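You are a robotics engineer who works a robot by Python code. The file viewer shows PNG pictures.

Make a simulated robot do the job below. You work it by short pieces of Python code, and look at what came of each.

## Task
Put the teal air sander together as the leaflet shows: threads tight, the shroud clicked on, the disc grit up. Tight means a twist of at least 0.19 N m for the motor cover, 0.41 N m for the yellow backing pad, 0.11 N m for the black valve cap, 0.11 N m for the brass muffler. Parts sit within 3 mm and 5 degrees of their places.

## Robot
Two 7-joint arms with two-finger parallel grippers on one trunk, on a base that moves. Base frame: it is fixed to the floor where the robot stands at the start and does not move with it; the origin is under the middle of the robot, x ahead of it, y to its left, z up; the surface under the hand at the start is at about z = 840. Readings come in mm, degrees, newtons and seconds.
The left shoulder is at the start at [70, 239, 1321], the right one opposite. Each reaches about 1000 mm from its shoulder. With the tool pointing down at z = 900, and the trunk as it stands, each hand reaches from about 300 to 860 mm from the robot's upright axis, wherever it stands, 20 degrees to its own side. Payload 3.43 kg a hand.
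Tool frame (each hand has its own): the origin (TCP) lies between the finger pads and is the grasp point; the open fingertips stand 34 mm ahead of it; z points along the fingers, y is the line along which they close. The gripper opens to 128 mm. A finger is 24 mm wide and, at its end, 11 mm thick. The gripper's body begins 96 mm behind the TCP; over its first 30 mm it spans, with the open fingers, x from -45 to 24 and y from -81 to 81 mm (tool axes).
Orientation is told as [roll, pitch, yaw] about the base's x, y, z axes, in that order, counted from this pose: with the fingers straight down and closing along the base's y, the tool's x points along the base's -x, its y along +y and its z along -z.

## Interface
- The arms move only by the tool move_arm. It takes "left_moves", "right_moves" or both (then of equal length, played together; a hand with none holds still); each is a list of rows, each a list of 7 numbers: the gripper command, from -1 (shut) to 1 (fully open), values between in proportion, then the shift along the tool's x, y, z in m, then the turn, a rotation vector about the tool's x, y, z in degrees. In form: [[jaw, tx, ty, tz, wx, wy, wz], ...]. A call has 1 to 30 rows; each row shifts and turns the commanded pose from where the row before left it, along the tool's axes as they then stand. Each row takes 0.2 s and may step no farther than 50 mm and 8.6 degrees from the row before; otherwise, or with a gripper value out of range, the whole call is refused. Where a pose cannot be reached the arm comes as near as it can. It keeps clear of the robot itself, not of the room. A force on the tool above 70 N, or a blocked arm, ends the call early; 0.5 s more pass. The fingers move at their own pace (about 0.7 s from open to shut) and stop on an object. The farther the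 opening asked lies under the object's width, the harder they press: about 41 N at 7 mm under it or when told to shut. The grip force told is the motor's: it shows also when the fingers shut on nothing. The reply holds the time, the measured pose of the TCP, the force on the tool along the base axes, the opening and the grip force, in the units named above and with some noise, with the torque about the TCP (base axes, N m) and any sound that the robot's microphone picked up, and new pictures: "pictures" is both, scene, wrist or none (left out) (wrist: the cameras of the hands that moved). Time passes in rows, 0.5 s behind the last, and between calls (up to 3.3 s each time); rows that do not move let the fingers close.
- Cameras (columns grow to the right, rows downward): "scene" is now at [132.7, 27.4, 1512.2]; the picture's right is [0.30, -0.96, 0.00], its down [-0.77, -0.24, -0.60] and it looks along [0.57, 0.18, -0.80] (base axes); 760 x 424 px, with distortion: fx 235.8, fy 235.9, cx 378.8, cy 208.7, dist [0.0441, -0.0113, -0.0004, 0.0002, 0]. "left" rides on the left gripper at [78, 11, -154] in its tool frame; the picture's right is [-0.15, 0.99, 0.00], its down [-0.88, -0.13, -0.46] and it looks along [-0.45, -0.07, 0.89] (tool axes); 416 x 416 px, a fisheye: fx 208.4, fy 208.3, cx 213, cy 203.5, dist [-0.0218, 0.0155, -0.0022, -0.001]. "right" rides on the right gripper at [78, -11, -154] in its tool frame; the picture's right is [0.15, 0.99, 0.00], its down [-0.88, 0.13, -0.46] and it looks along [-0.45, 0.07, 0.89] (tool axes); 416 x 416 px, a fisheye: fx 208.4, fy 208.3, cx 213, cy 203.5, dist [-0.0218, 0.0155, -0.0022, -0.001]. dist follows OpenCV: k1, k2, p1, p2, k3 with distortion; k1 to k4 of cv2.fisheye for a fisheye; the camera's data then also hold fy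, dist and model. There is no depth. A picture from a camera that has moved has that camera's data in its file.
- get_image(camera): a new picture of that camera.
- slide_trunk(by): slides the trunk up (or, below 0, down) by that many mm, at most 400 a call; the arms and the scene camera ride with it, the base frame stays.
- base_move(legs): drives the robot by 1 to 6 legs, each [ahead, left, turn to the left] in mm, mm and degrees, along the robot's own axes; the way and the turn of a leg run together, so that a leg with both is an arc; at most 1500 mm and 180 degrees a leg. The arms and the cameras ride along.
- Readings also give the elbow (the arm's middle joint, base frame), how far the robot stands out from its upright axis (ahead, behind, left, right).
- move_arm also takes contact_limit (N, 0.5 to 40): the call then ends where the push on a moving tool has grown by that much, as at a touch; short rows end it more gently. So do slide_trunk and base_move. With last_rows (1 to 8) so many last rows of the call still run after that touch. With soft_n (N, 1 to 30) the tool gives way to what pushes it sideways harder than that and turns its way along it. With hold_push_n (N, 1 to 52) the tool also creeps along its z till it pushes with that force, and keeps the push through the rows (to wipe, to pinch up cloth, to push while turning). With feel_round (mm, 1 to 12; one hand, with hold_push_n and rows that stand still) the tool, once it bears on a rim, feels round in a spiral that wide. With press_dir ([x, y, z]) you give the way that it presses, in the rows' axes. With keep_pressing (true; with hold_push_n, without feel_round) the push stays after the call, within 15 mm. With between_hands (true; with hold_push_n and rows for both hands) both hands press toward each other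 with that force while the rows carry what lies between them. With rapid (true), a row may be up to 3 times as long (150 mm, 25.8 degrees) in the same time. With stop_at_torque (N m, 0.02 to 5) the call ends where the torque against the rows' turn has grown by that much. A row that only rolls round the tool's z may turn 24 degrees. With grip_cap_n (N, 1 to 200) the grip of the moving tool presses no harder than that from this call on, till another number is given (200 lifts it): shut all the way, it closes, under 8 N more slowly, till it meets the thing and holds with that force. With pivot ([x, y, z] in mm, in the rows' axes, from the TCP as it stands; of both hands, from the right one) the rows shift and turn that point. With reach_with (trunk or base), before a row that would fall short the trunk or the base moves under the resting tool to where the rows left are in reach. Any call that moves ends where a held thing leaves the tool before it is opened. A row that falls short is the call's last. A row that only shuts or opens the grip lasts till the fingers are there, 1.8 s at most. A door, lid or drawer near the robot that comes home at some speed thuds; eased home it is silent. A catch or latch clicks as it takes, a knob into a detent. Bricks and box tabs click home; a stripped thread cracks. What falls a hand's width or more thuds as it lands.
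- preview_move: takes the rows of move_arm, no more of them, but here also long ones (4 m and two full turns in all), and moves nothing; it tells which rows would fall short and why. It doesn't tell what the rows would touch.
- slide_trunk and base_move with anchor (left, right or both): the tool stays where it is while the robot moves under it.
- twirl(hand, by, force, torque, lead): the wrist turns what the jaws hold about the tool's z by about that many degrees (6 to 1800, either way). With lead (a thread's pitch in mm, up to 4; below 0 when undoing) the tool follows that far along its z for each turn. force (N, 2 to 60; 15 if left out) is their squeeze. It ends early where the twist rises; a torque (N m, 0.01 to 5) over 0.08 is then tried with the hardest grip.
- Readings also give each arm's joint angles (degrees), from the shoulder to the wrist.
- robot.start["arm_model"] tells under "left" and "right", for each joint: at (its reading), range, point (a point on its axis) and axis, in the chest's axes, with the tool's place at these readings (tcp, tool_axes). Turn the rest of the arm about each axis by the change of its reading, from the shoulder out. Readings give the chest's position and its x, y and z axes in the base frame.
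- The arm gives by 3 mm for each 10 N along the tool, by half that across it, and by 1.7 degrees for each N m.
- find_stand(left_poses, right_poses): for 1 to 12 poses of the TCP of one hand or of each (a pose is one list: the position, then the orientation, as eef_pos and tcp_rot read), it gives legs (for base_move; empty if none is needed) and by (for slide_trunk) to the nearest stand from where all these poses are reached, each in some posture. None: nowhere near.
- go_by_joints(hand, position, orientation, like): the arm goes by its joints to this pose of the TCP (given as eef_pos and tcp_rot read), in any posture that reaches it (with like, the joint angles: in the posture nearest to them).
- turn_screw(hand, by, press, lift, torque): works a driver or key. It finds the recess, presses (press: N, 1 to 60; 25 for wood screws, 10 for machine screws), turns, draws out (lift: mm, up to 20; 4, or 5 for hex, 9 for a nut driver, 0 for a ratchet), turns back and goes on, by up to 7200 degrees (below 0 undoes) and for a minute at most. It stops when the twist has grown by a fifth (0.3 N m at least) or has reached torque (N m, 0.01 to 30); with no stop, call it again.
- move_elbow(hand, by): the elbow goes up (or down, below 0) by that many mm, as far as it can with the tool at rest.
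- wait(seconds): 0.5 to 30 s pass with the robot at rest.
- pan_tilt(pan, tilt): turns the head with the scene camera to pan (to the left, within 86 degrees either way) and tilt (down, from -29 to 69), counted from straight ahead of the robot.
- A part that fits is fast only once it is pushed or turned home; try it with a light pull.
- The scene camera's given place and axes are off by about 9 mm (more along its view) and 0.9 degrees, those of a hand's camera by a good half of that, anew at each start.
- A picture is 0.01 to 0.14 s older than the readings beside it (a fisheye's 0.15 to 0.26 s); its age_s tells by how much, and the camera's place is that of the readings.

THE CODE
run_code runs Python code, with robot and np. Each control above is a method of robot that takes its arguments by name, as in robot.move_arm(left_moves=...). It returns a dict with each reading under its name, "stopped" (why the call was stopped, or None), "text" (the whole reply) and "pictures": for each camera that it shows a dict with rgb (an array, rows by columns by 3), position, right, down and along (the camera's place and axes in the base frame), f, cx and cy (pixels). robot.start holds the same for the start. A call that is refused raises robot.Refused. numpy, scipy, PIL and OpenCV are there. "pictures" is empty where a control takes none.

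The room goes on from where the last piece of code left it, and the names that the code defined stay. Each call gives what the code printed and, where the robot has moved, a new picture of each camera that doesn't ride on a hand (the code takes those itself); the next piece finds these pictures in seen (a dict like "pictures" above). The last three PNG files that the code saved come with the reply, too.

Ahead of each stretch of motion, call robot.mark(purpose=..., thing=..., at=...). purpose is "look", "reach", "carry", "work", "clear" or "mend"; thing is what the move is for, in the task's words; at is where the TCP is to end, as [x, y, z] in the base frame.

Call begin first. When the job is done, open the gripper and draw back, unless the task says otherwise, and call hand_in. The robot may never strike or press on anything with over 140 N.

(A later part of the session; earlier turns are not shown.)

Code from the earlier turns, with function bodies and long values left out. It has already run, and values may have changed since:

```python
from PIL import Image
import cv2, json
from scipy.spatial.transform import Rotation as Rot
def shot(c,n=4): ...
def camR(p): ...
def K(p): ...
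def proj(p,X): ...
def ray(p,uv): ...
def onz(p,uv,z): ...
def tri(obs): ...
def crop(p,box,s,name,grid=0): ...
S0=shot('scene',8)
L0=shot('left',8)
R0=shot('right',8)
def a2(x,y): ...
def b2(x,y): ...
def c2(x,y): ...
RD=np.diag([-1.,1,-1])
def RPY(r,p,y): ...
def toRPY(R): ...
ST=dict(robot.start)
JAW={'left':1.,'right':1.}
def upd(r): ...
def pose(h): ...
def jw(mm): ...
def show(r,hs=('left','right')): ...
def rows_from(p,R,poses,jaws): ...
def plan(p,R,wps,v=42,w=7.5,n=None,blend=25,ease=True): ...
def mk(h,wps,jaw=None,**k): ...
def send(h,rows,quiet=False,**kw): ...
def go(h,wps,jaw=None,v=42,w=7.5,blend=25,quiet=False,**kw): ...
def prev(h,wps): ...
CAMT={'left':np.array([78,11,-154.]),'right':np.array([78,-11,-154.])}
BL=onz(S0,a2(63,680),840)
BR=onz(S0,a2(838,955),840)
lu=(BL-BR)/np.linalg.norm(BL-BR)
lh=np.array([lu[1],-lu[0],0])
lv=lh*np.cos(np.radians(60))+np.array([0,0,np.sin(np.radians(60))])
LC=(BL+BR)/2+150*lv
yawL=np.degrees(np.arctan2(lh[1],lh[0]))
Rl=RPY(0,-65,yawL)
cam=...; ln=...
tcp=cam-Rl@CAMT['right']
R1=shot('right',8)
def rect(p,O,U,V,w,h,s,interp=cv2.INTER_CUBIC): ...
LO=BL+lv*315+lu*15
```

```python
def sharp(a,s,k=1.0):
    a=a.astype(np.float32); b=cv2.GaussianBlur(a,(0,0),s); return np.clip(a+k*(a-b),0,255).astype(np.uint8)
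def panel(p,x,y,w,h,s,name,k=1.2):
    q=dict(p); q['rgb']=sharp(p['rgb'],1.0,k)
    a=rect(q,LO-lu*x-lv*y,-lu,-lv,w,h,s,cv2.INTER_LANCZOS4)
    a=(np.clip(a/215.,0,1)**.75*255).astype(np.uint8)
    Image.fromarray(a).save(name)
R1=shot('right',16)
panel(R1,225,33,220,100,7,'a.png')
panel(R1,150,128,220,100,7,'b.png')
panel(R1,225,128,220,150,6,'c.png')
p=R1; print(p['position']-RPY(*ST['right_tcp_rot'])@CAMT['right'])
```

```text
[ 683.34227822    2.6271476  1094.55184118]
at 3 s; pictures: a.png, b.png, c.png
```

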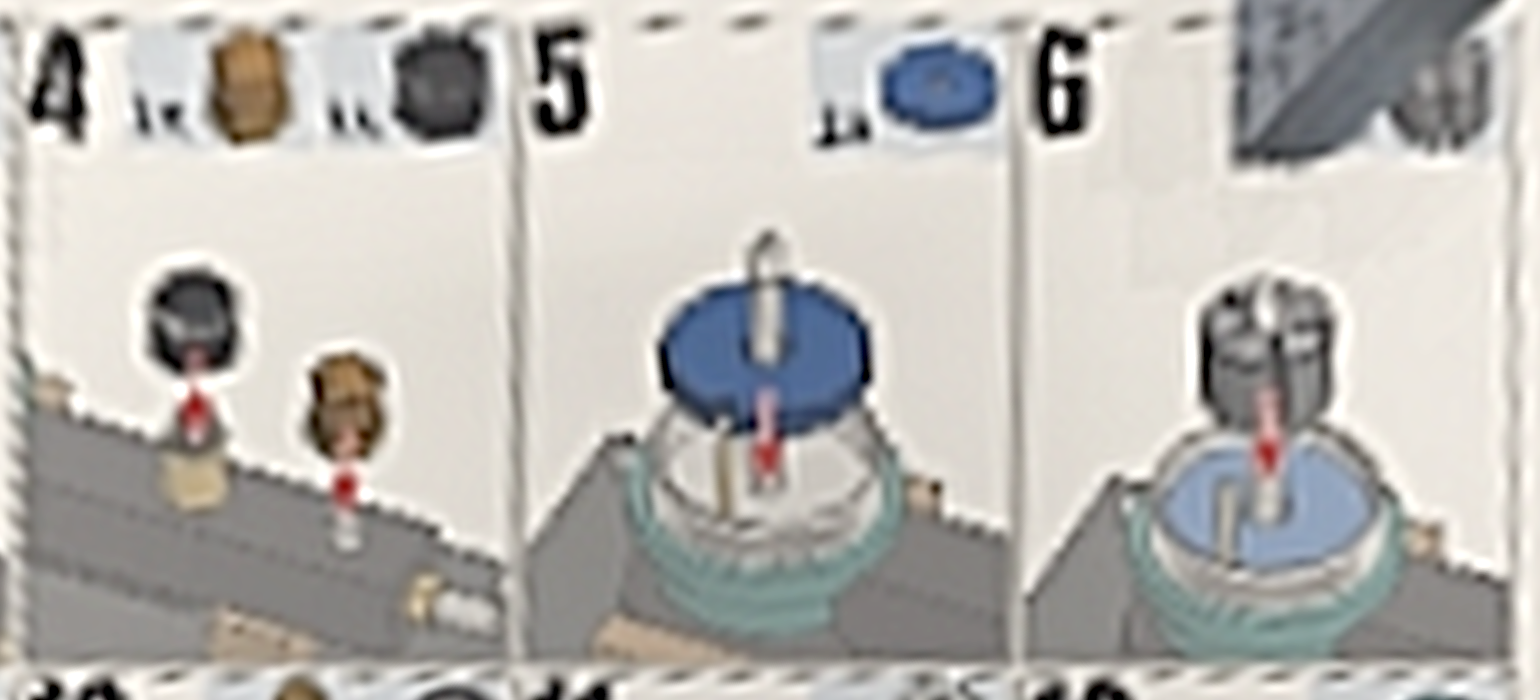

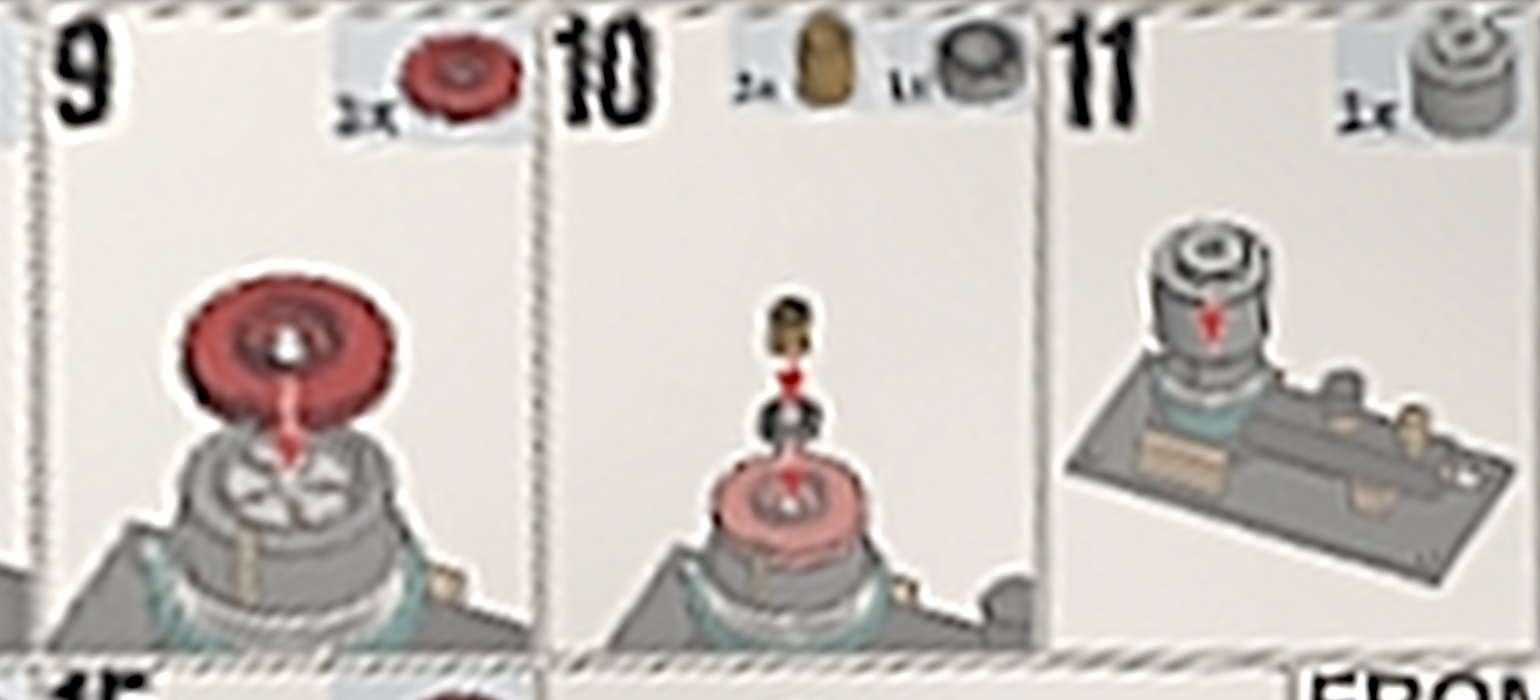

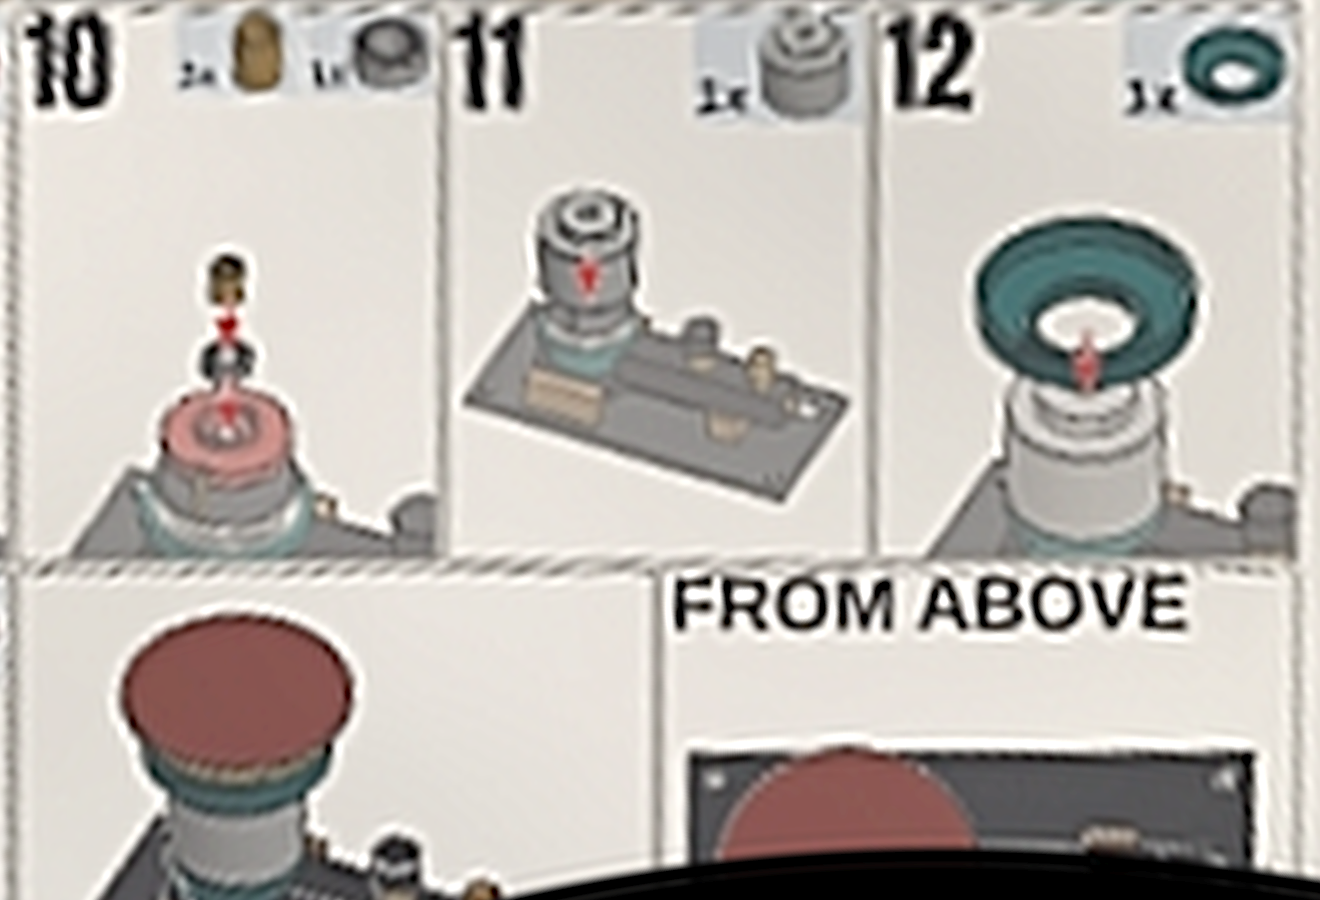

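```python
Rl=RPY(0,-62,yawL)
cam=LC+ln*230+lu*110-lv*50
tcp=cam-Rl@CAMT['right']; print(cam,tcp,(tcp+Rl[:,2]*34-LC)@ln)
robot.mark(purpose='look',thing='leaflet',at=[float(x) for x in tcp])
r=go('right',[(tcp,Rl)])
R2=shot('right',16)
Image.fromarray(rect(R2,LO,-lu,-lv,450,330,3.4)).save('a.png')
panel(R2,0,33,235,190,6,'b.png')
panel(R2,0,215,235,110,6.5,'c.png')
```

```text
[ 519.64675276  217.17209221 1041.60254038] [ 692.19596679  205.50964422 1038.17383195] 44.83668526320519
t 5.4 stopped None
  right [693.9, 207.8, 1037.0] [-0.2, -61.8, -7.6] F [-0.5, -0.3, 0.1] T [0.01, -0.03, 0.03] open 128.2 grip 0.0 J [88.4, -19.0, -117.0, 74.7, -144.6, 86.4, -62.4]
  > right joints allow a turn about the tool's z of: [250.0, -110.0]
at 5 s; pictures: scene, a.png, b.png, c.png
```

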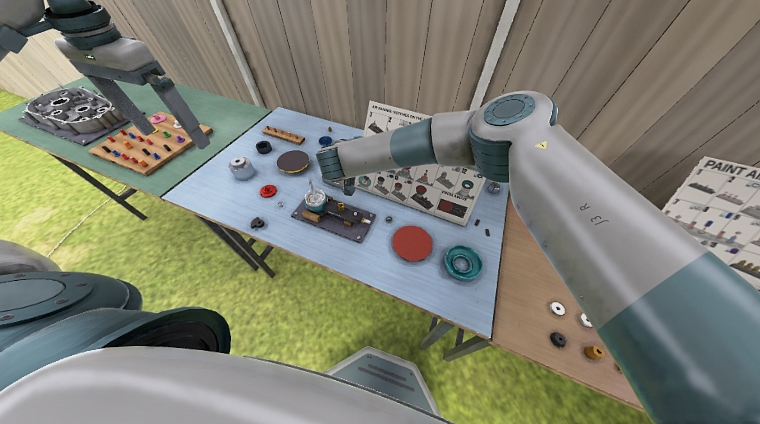

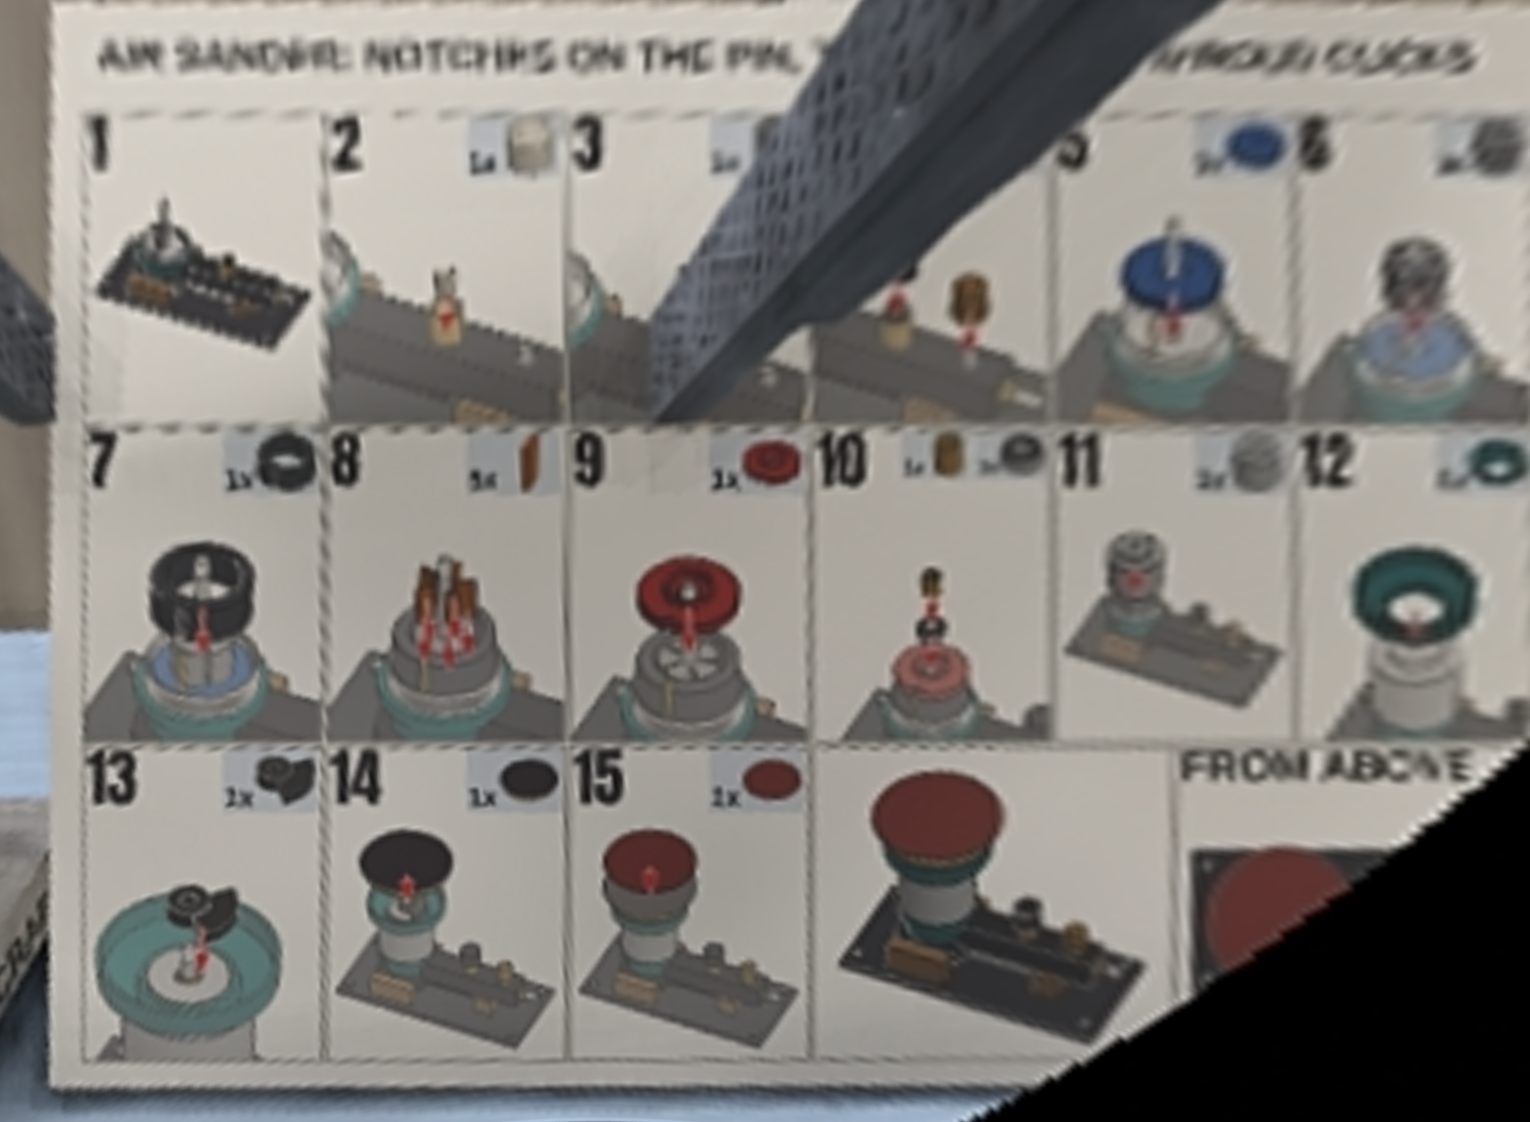

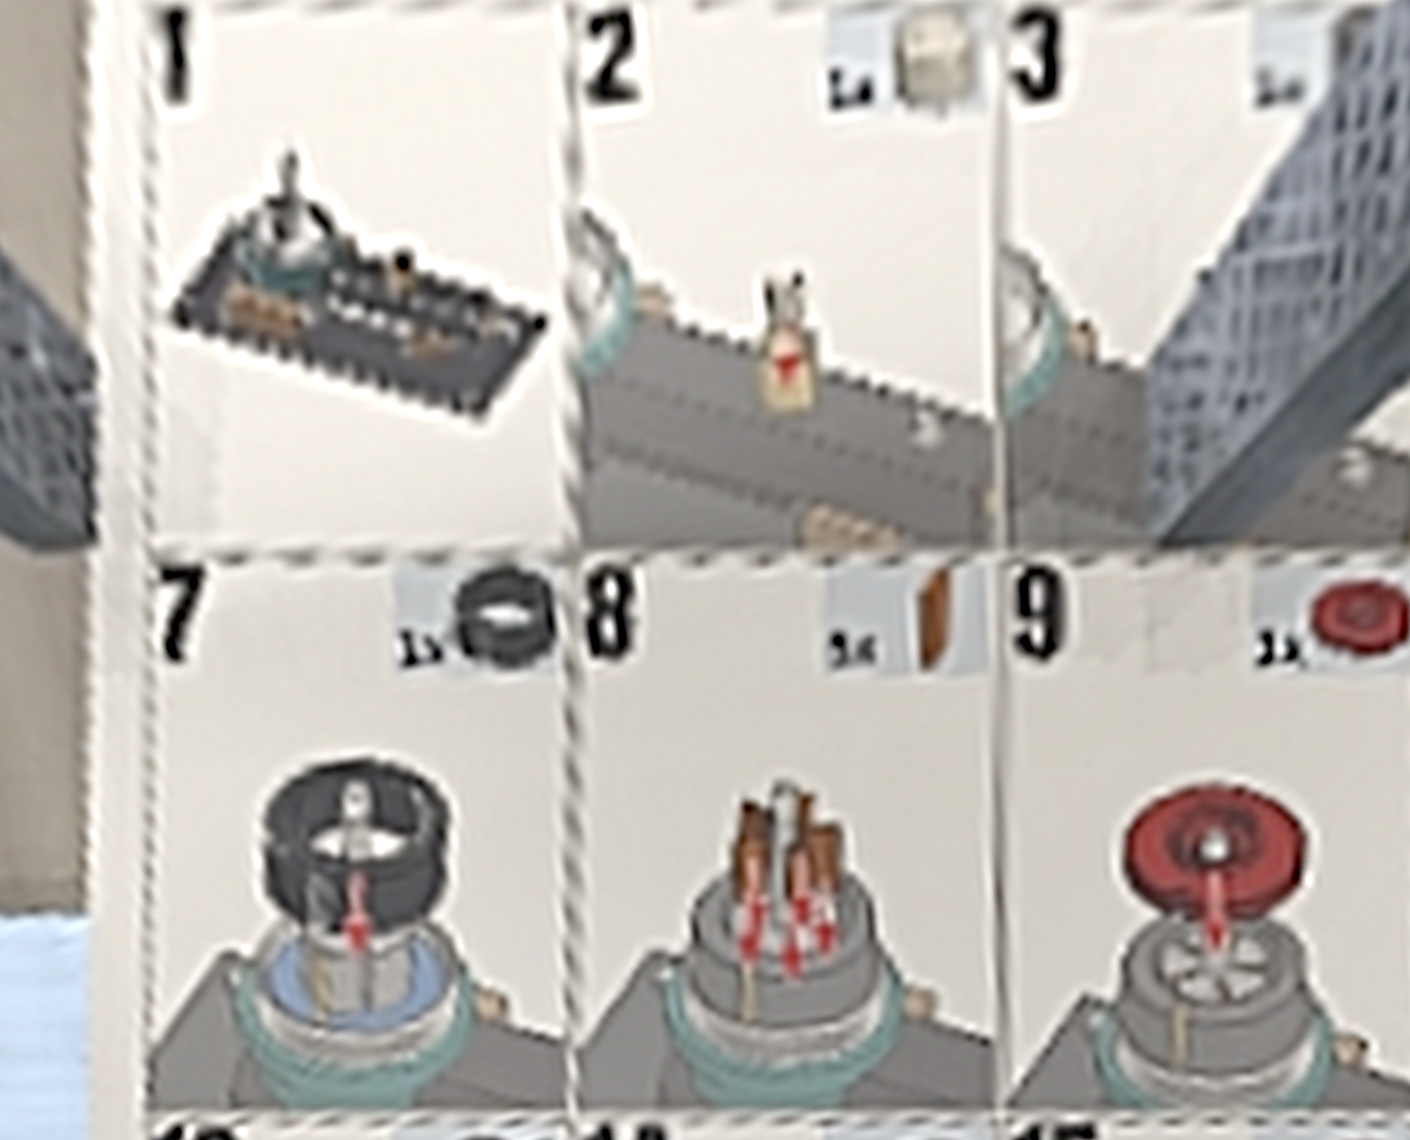

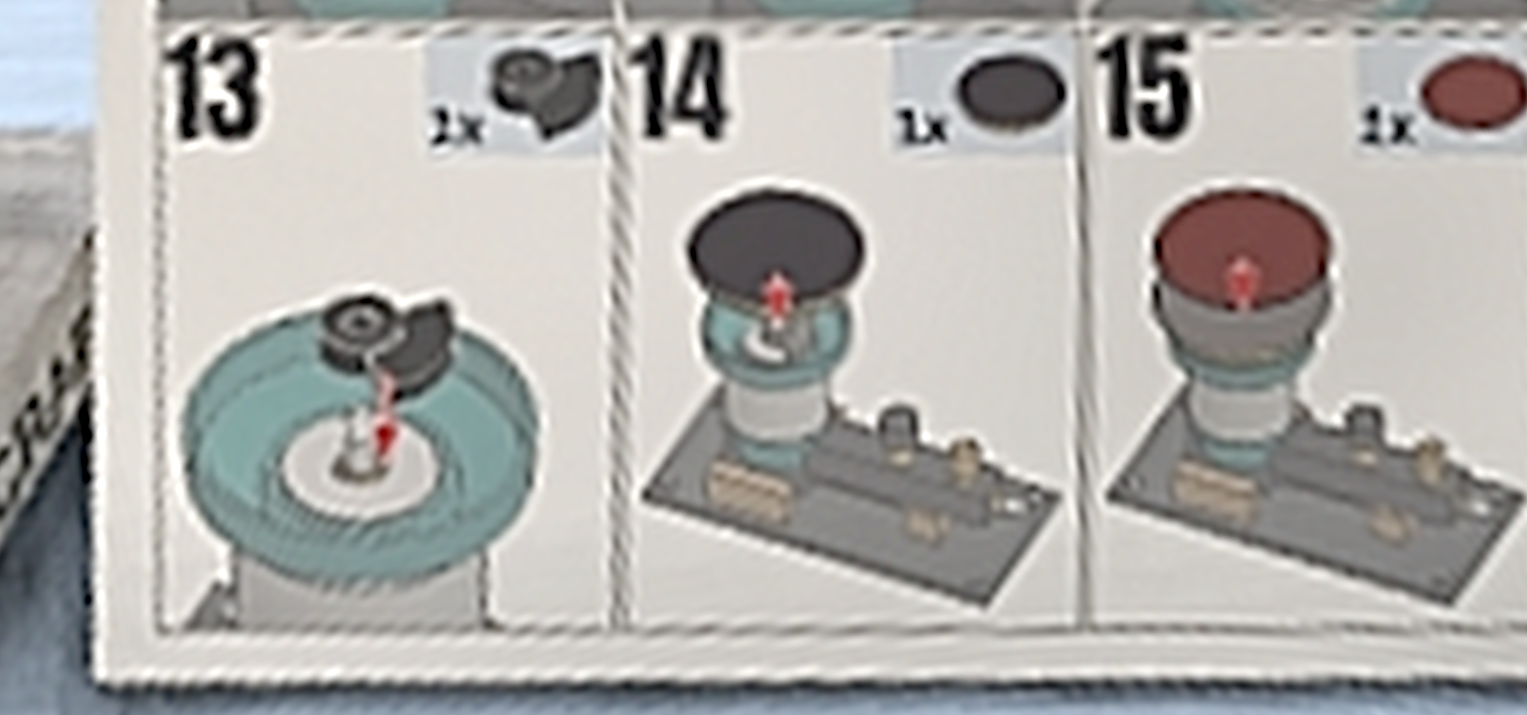

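```python
panel(R1,80,33,160,100,9,'a.png')
crop(R2,(0,0,416,416),2.5,'b.png')
S1=shot('scene',8)
crop(S1,(440,150,520,290),8,'c.png',10)
```

```text
at 5 s; pictures: a.png, b.png, c.png
```

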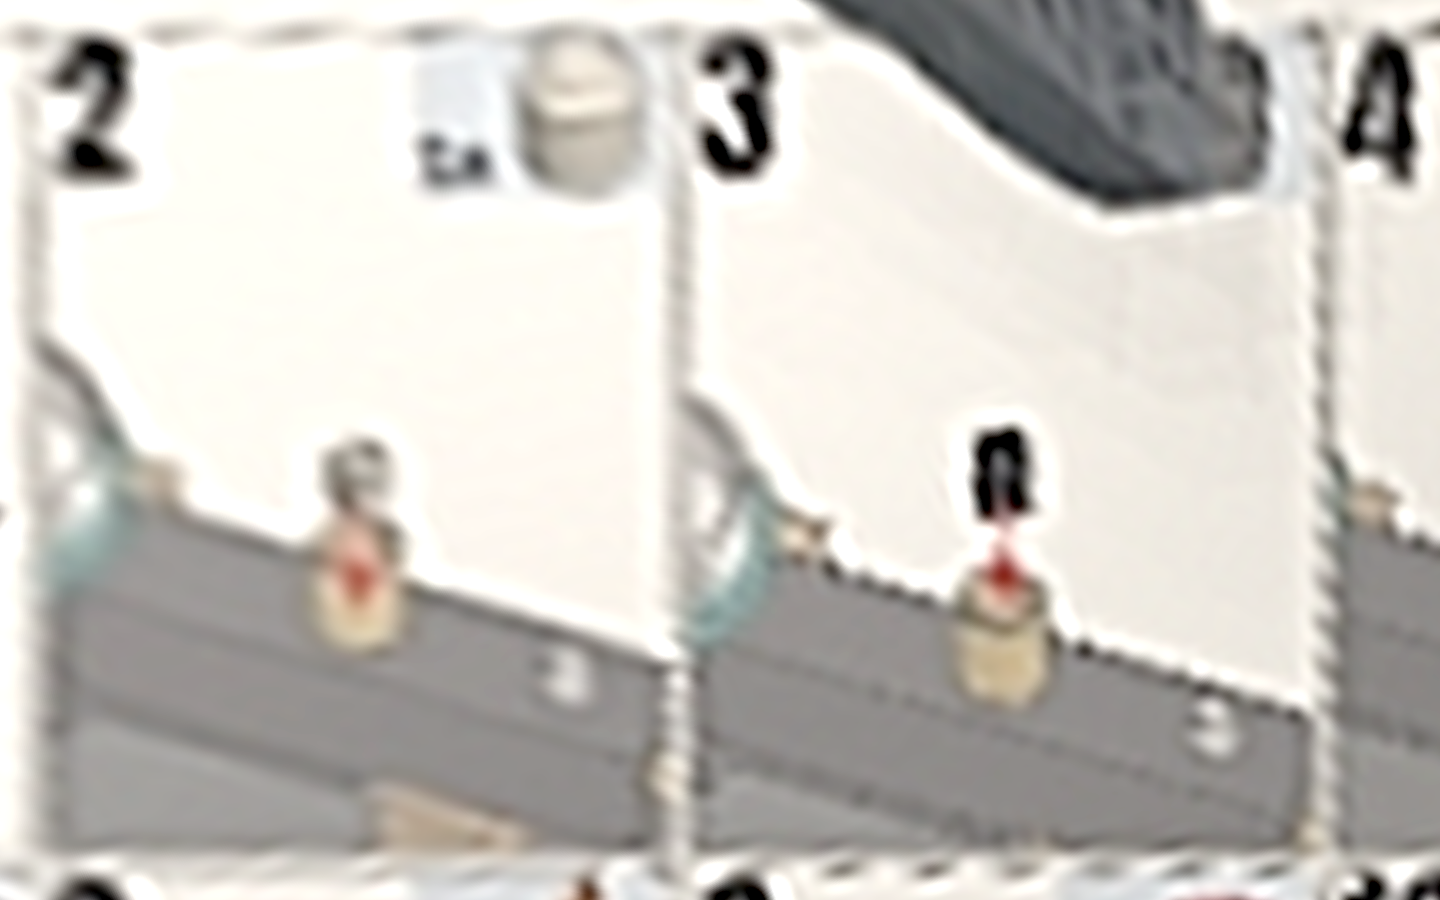

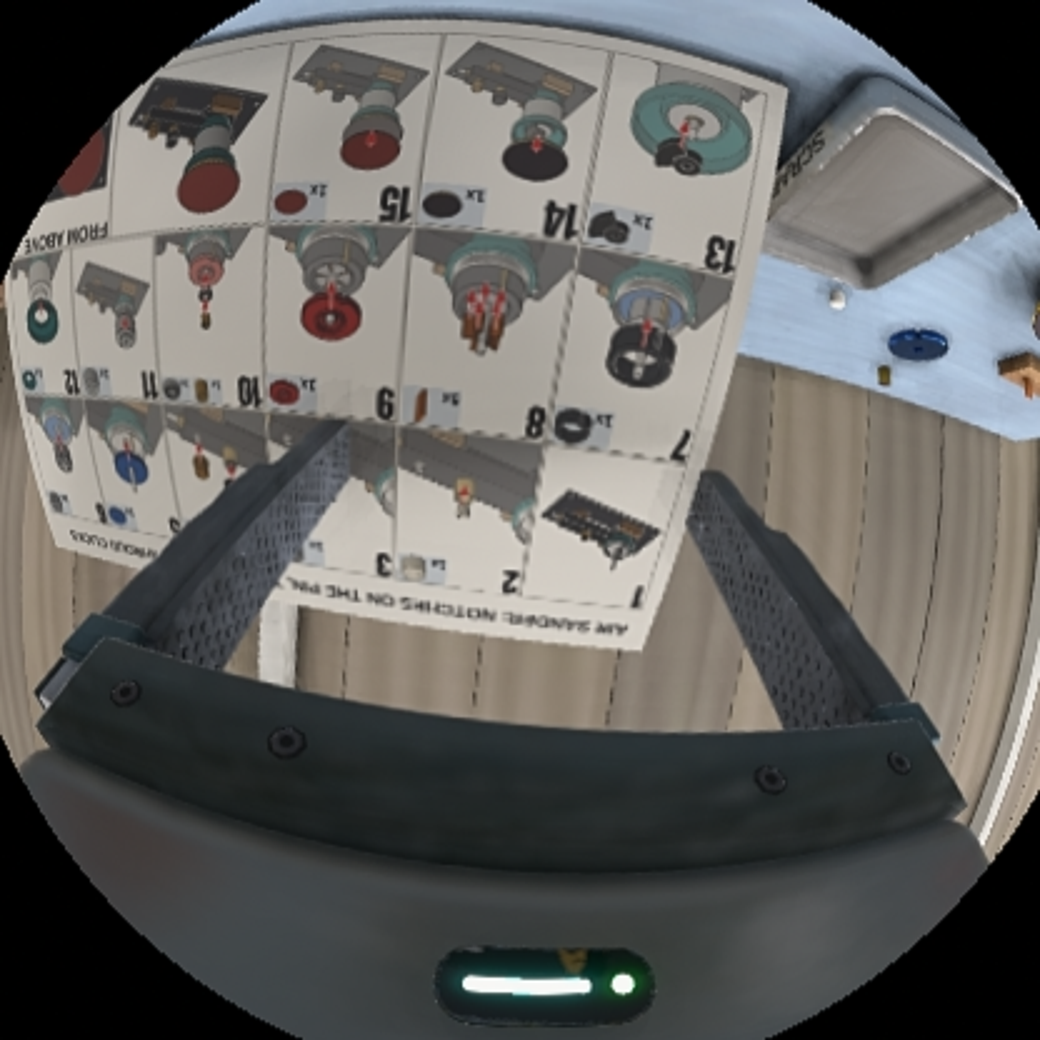

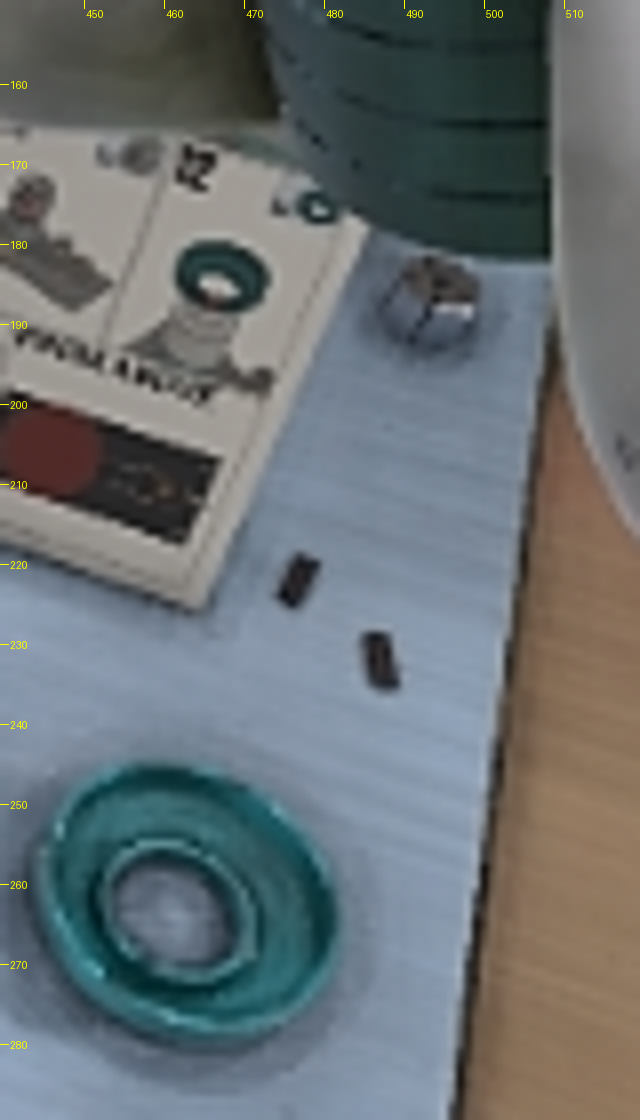

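```python
T=np.array([530,200,990.])
robot.mark(purpose='look',thing='sander body and small parts',at=list(T))
r=go('right',[((600,203,1030),RPY(0,-35,-4)),(T,RPY(0,0,0))],blend=60)
def hshot(h,n=8):
    p=shot(h,n); p['hand']=h; p['open']=ST[h+'_opening']; return p
for p in (R0,R1,R2): p['hand']='right'
L0['hand']='left'
R3=hshot('right',12)
crop(R3,(0,0,416,300),3.5,'a.png',20)
crop(R3,(200,90,416,260),7,'b.png',10)
crop(R3,(100,130,220,250),8,'c.png',10)
```

```text
t 7.9 stopped None
  right [530.9, 199.9, 989.2] [0.1, 0.0, 0.0] F [0.7, 0.8, -0.1] T [-0.01, -0.01, -0.01] open 128.2 grip 0.1 J [81.7, -9.3, -94.1, 78.2, -97.8, 85.4, -91.8]
  > right joints allow a turn about the tool's z of: [280.0, -80.0]
at 8 s; pictures: scene, a.png, b.png, c.png
```

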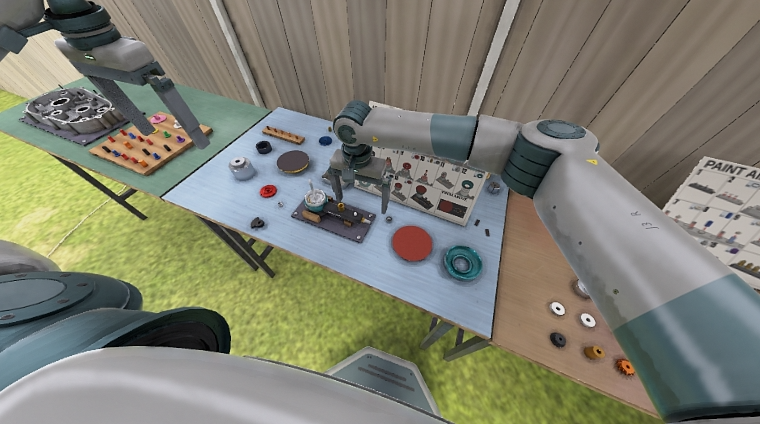

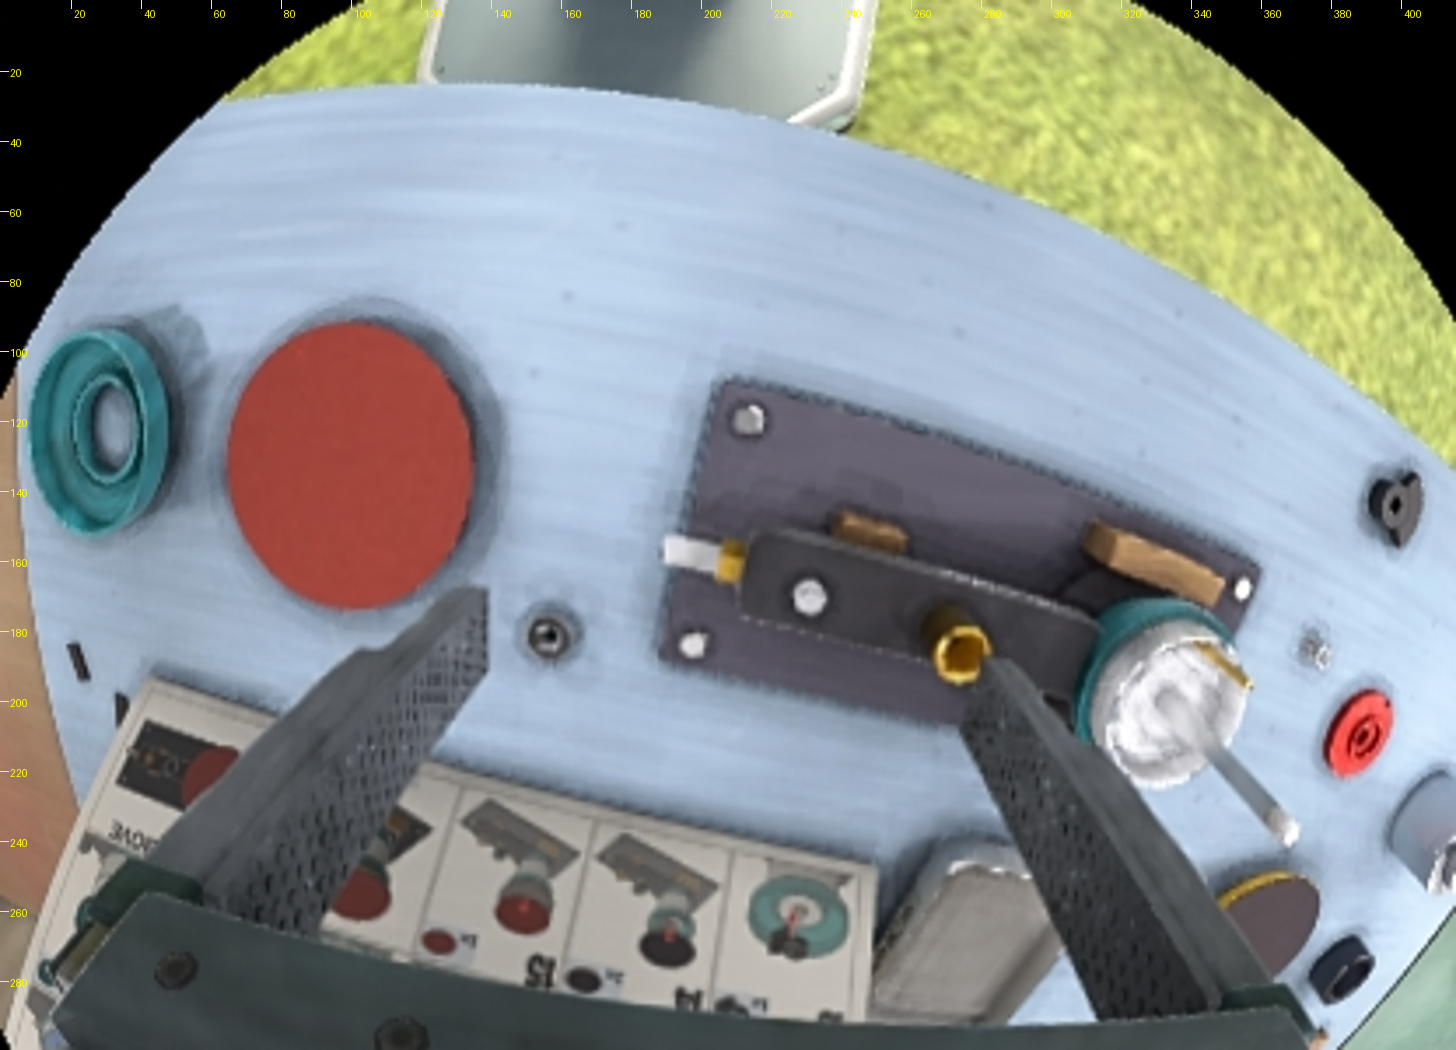

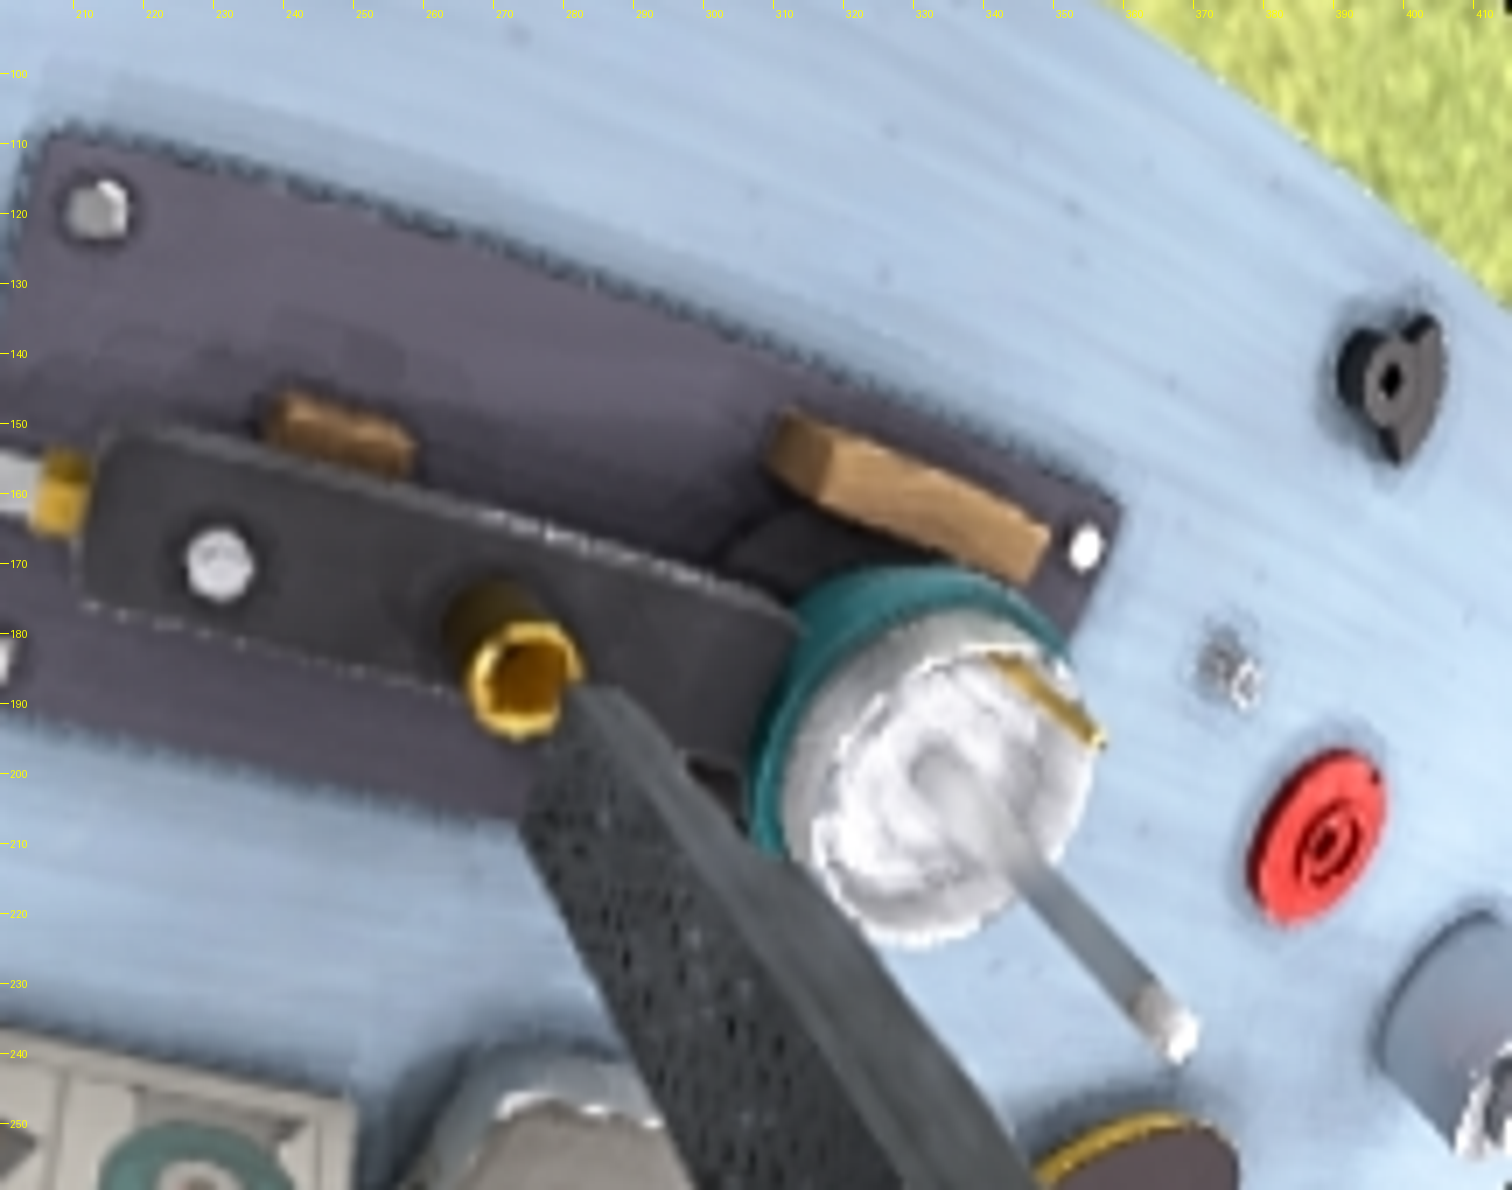

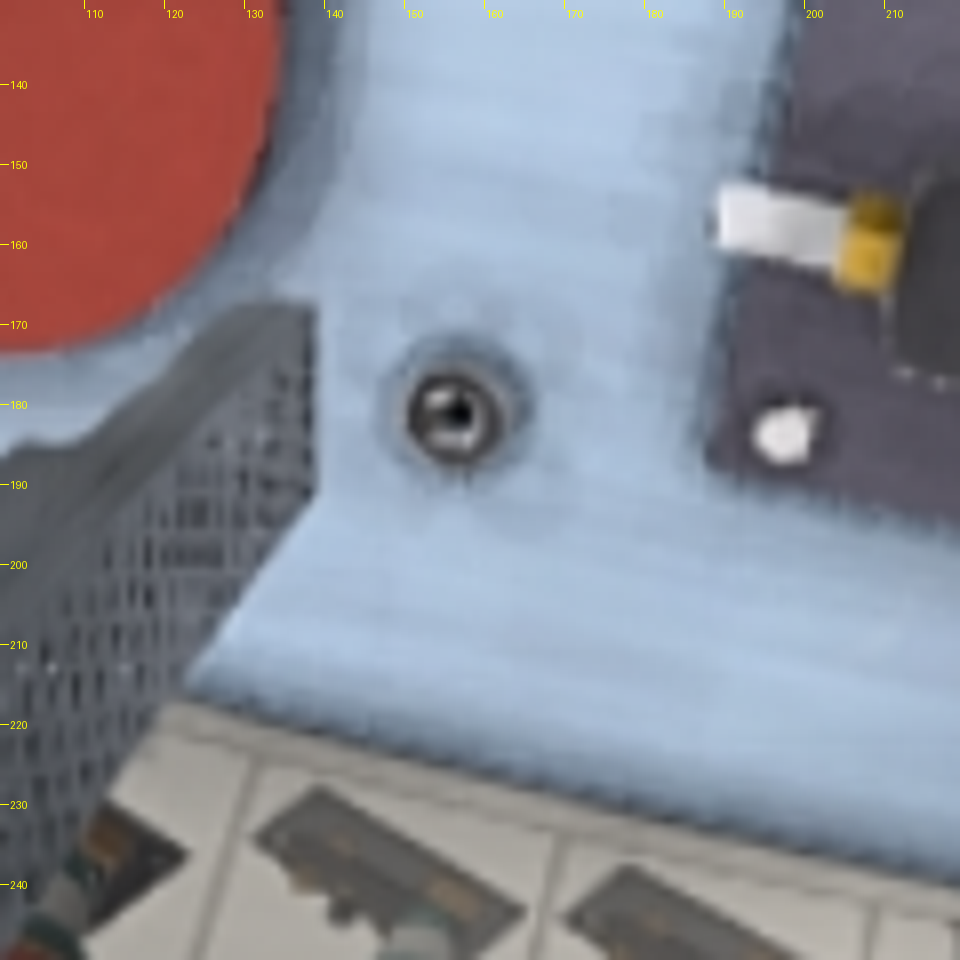

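```python
from PIL import ImageDraw
# nominal camera-to-tool transform from start readings
CAMR={}
for h,p in (('left',L0),('right',R0)):
    Rt=RPY(*robot.start[h+'_tcp_rot']); CAMR[h]=Rt.T@camR(p); print(h,CAMR[h].round(4), Rt.T@(p['position']-robot.start[h+'_eef_pos']))
print(RPY(*ST['right_tcp_rot']).T@camR(R3), RPY(*ST['right_tcp_rot']).T@(R3['position']-ST['right_eef_pos']))
def toolpose(p):
    h=p['hand']; R=camR(p)@CAMR[h].T; return p['position']-R@CAMT[h],R
def overlay(p,box,s,name,pts=(),curves=(),grid=10,k=0):
    q=dict(p)
    if k: q['rgb']=sharp(p['rgb'],1.0,k)
    im=crop(q,box,s,name,grid); d=ImageDraw.Draw(im)
    f=lambda X:(proj(p,X)-np.array(box[:2])+.5)*s
    if len(pts):
        for u,v in f(pts): d.line([(u-4,v),(u+4,v)],fill=(255,0,255)); d.line([(u,v-4),(u,v+4)],fill=(255,0,255))
    for c in curves: d.line([tuple(x) for x in f(c)],fill=(0,255,0))
    im.save(name); return im
def tips(p,op=None):
    t,R=toolpose(p); o=(op or p['open'])/2
    return np.array([t+R@np.array([x,sy*(o+dy),34]) for sy in(-1,1) for x,dy in((12,0),(-12,0),(12,11))])
L0['open']=128.2;R0['open']=128.2
overlay(R3,(110,150,310,230),7.5,'a.png',tips(R3))
overlay(L0,(120,150,320,230),7.5,'b.png',tips(L0))
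for nm,LP,RP in [('all',[[870,420,875,0,0,0],[977,530,875,0,0,0],[898,801,885,0,0,0],[429,542,875,0,0,0],[540,376,1030,0,0,0],[537,279,930,0,0,0]],[[887,-185,875,0,0,0],[816,-206,875,0,0,0],[540,376,1030,0,0,0],[486,-124,875,0,0,0]])]:
    print(robot.find_stand(left_poses=LP,right_poses=RP))
```

```text
left [[-0.1485 -0.8803 -0.4506]
 [ 0.9889 -0.1314 -0.0692]
 [ 0.0017 -0.4559  0.89  ]] [  77.15484933   13.06940031 -152.6       ]
right [[ 1.453e-01 -8.807e-01 -4.509e-01]
 [ 9.894e-01  1.291e-01  6.670e-02]
 [-6.000e-04 -4.558e-01  8.901e-01]] [  78.4672652   -10.96712939 -153.04437384]
[[ 1.45053772e-01 -8.79669448e-01 -4.52925010e-01]
 [ 9.89423732e-01  1.28831401e-01  6.66569457e-02]
 [-2.85115256e-04 -4.57803595e-01  8.89053309e-01]] [  78.7         -10.93067877 -154.31931267]
{'stopped': None, 'text': 'legs: None\nby: None', 'legs': None, 'by': None, 'pictures': {}}
at 8 s; pictures: scene, a.png, b.png
```

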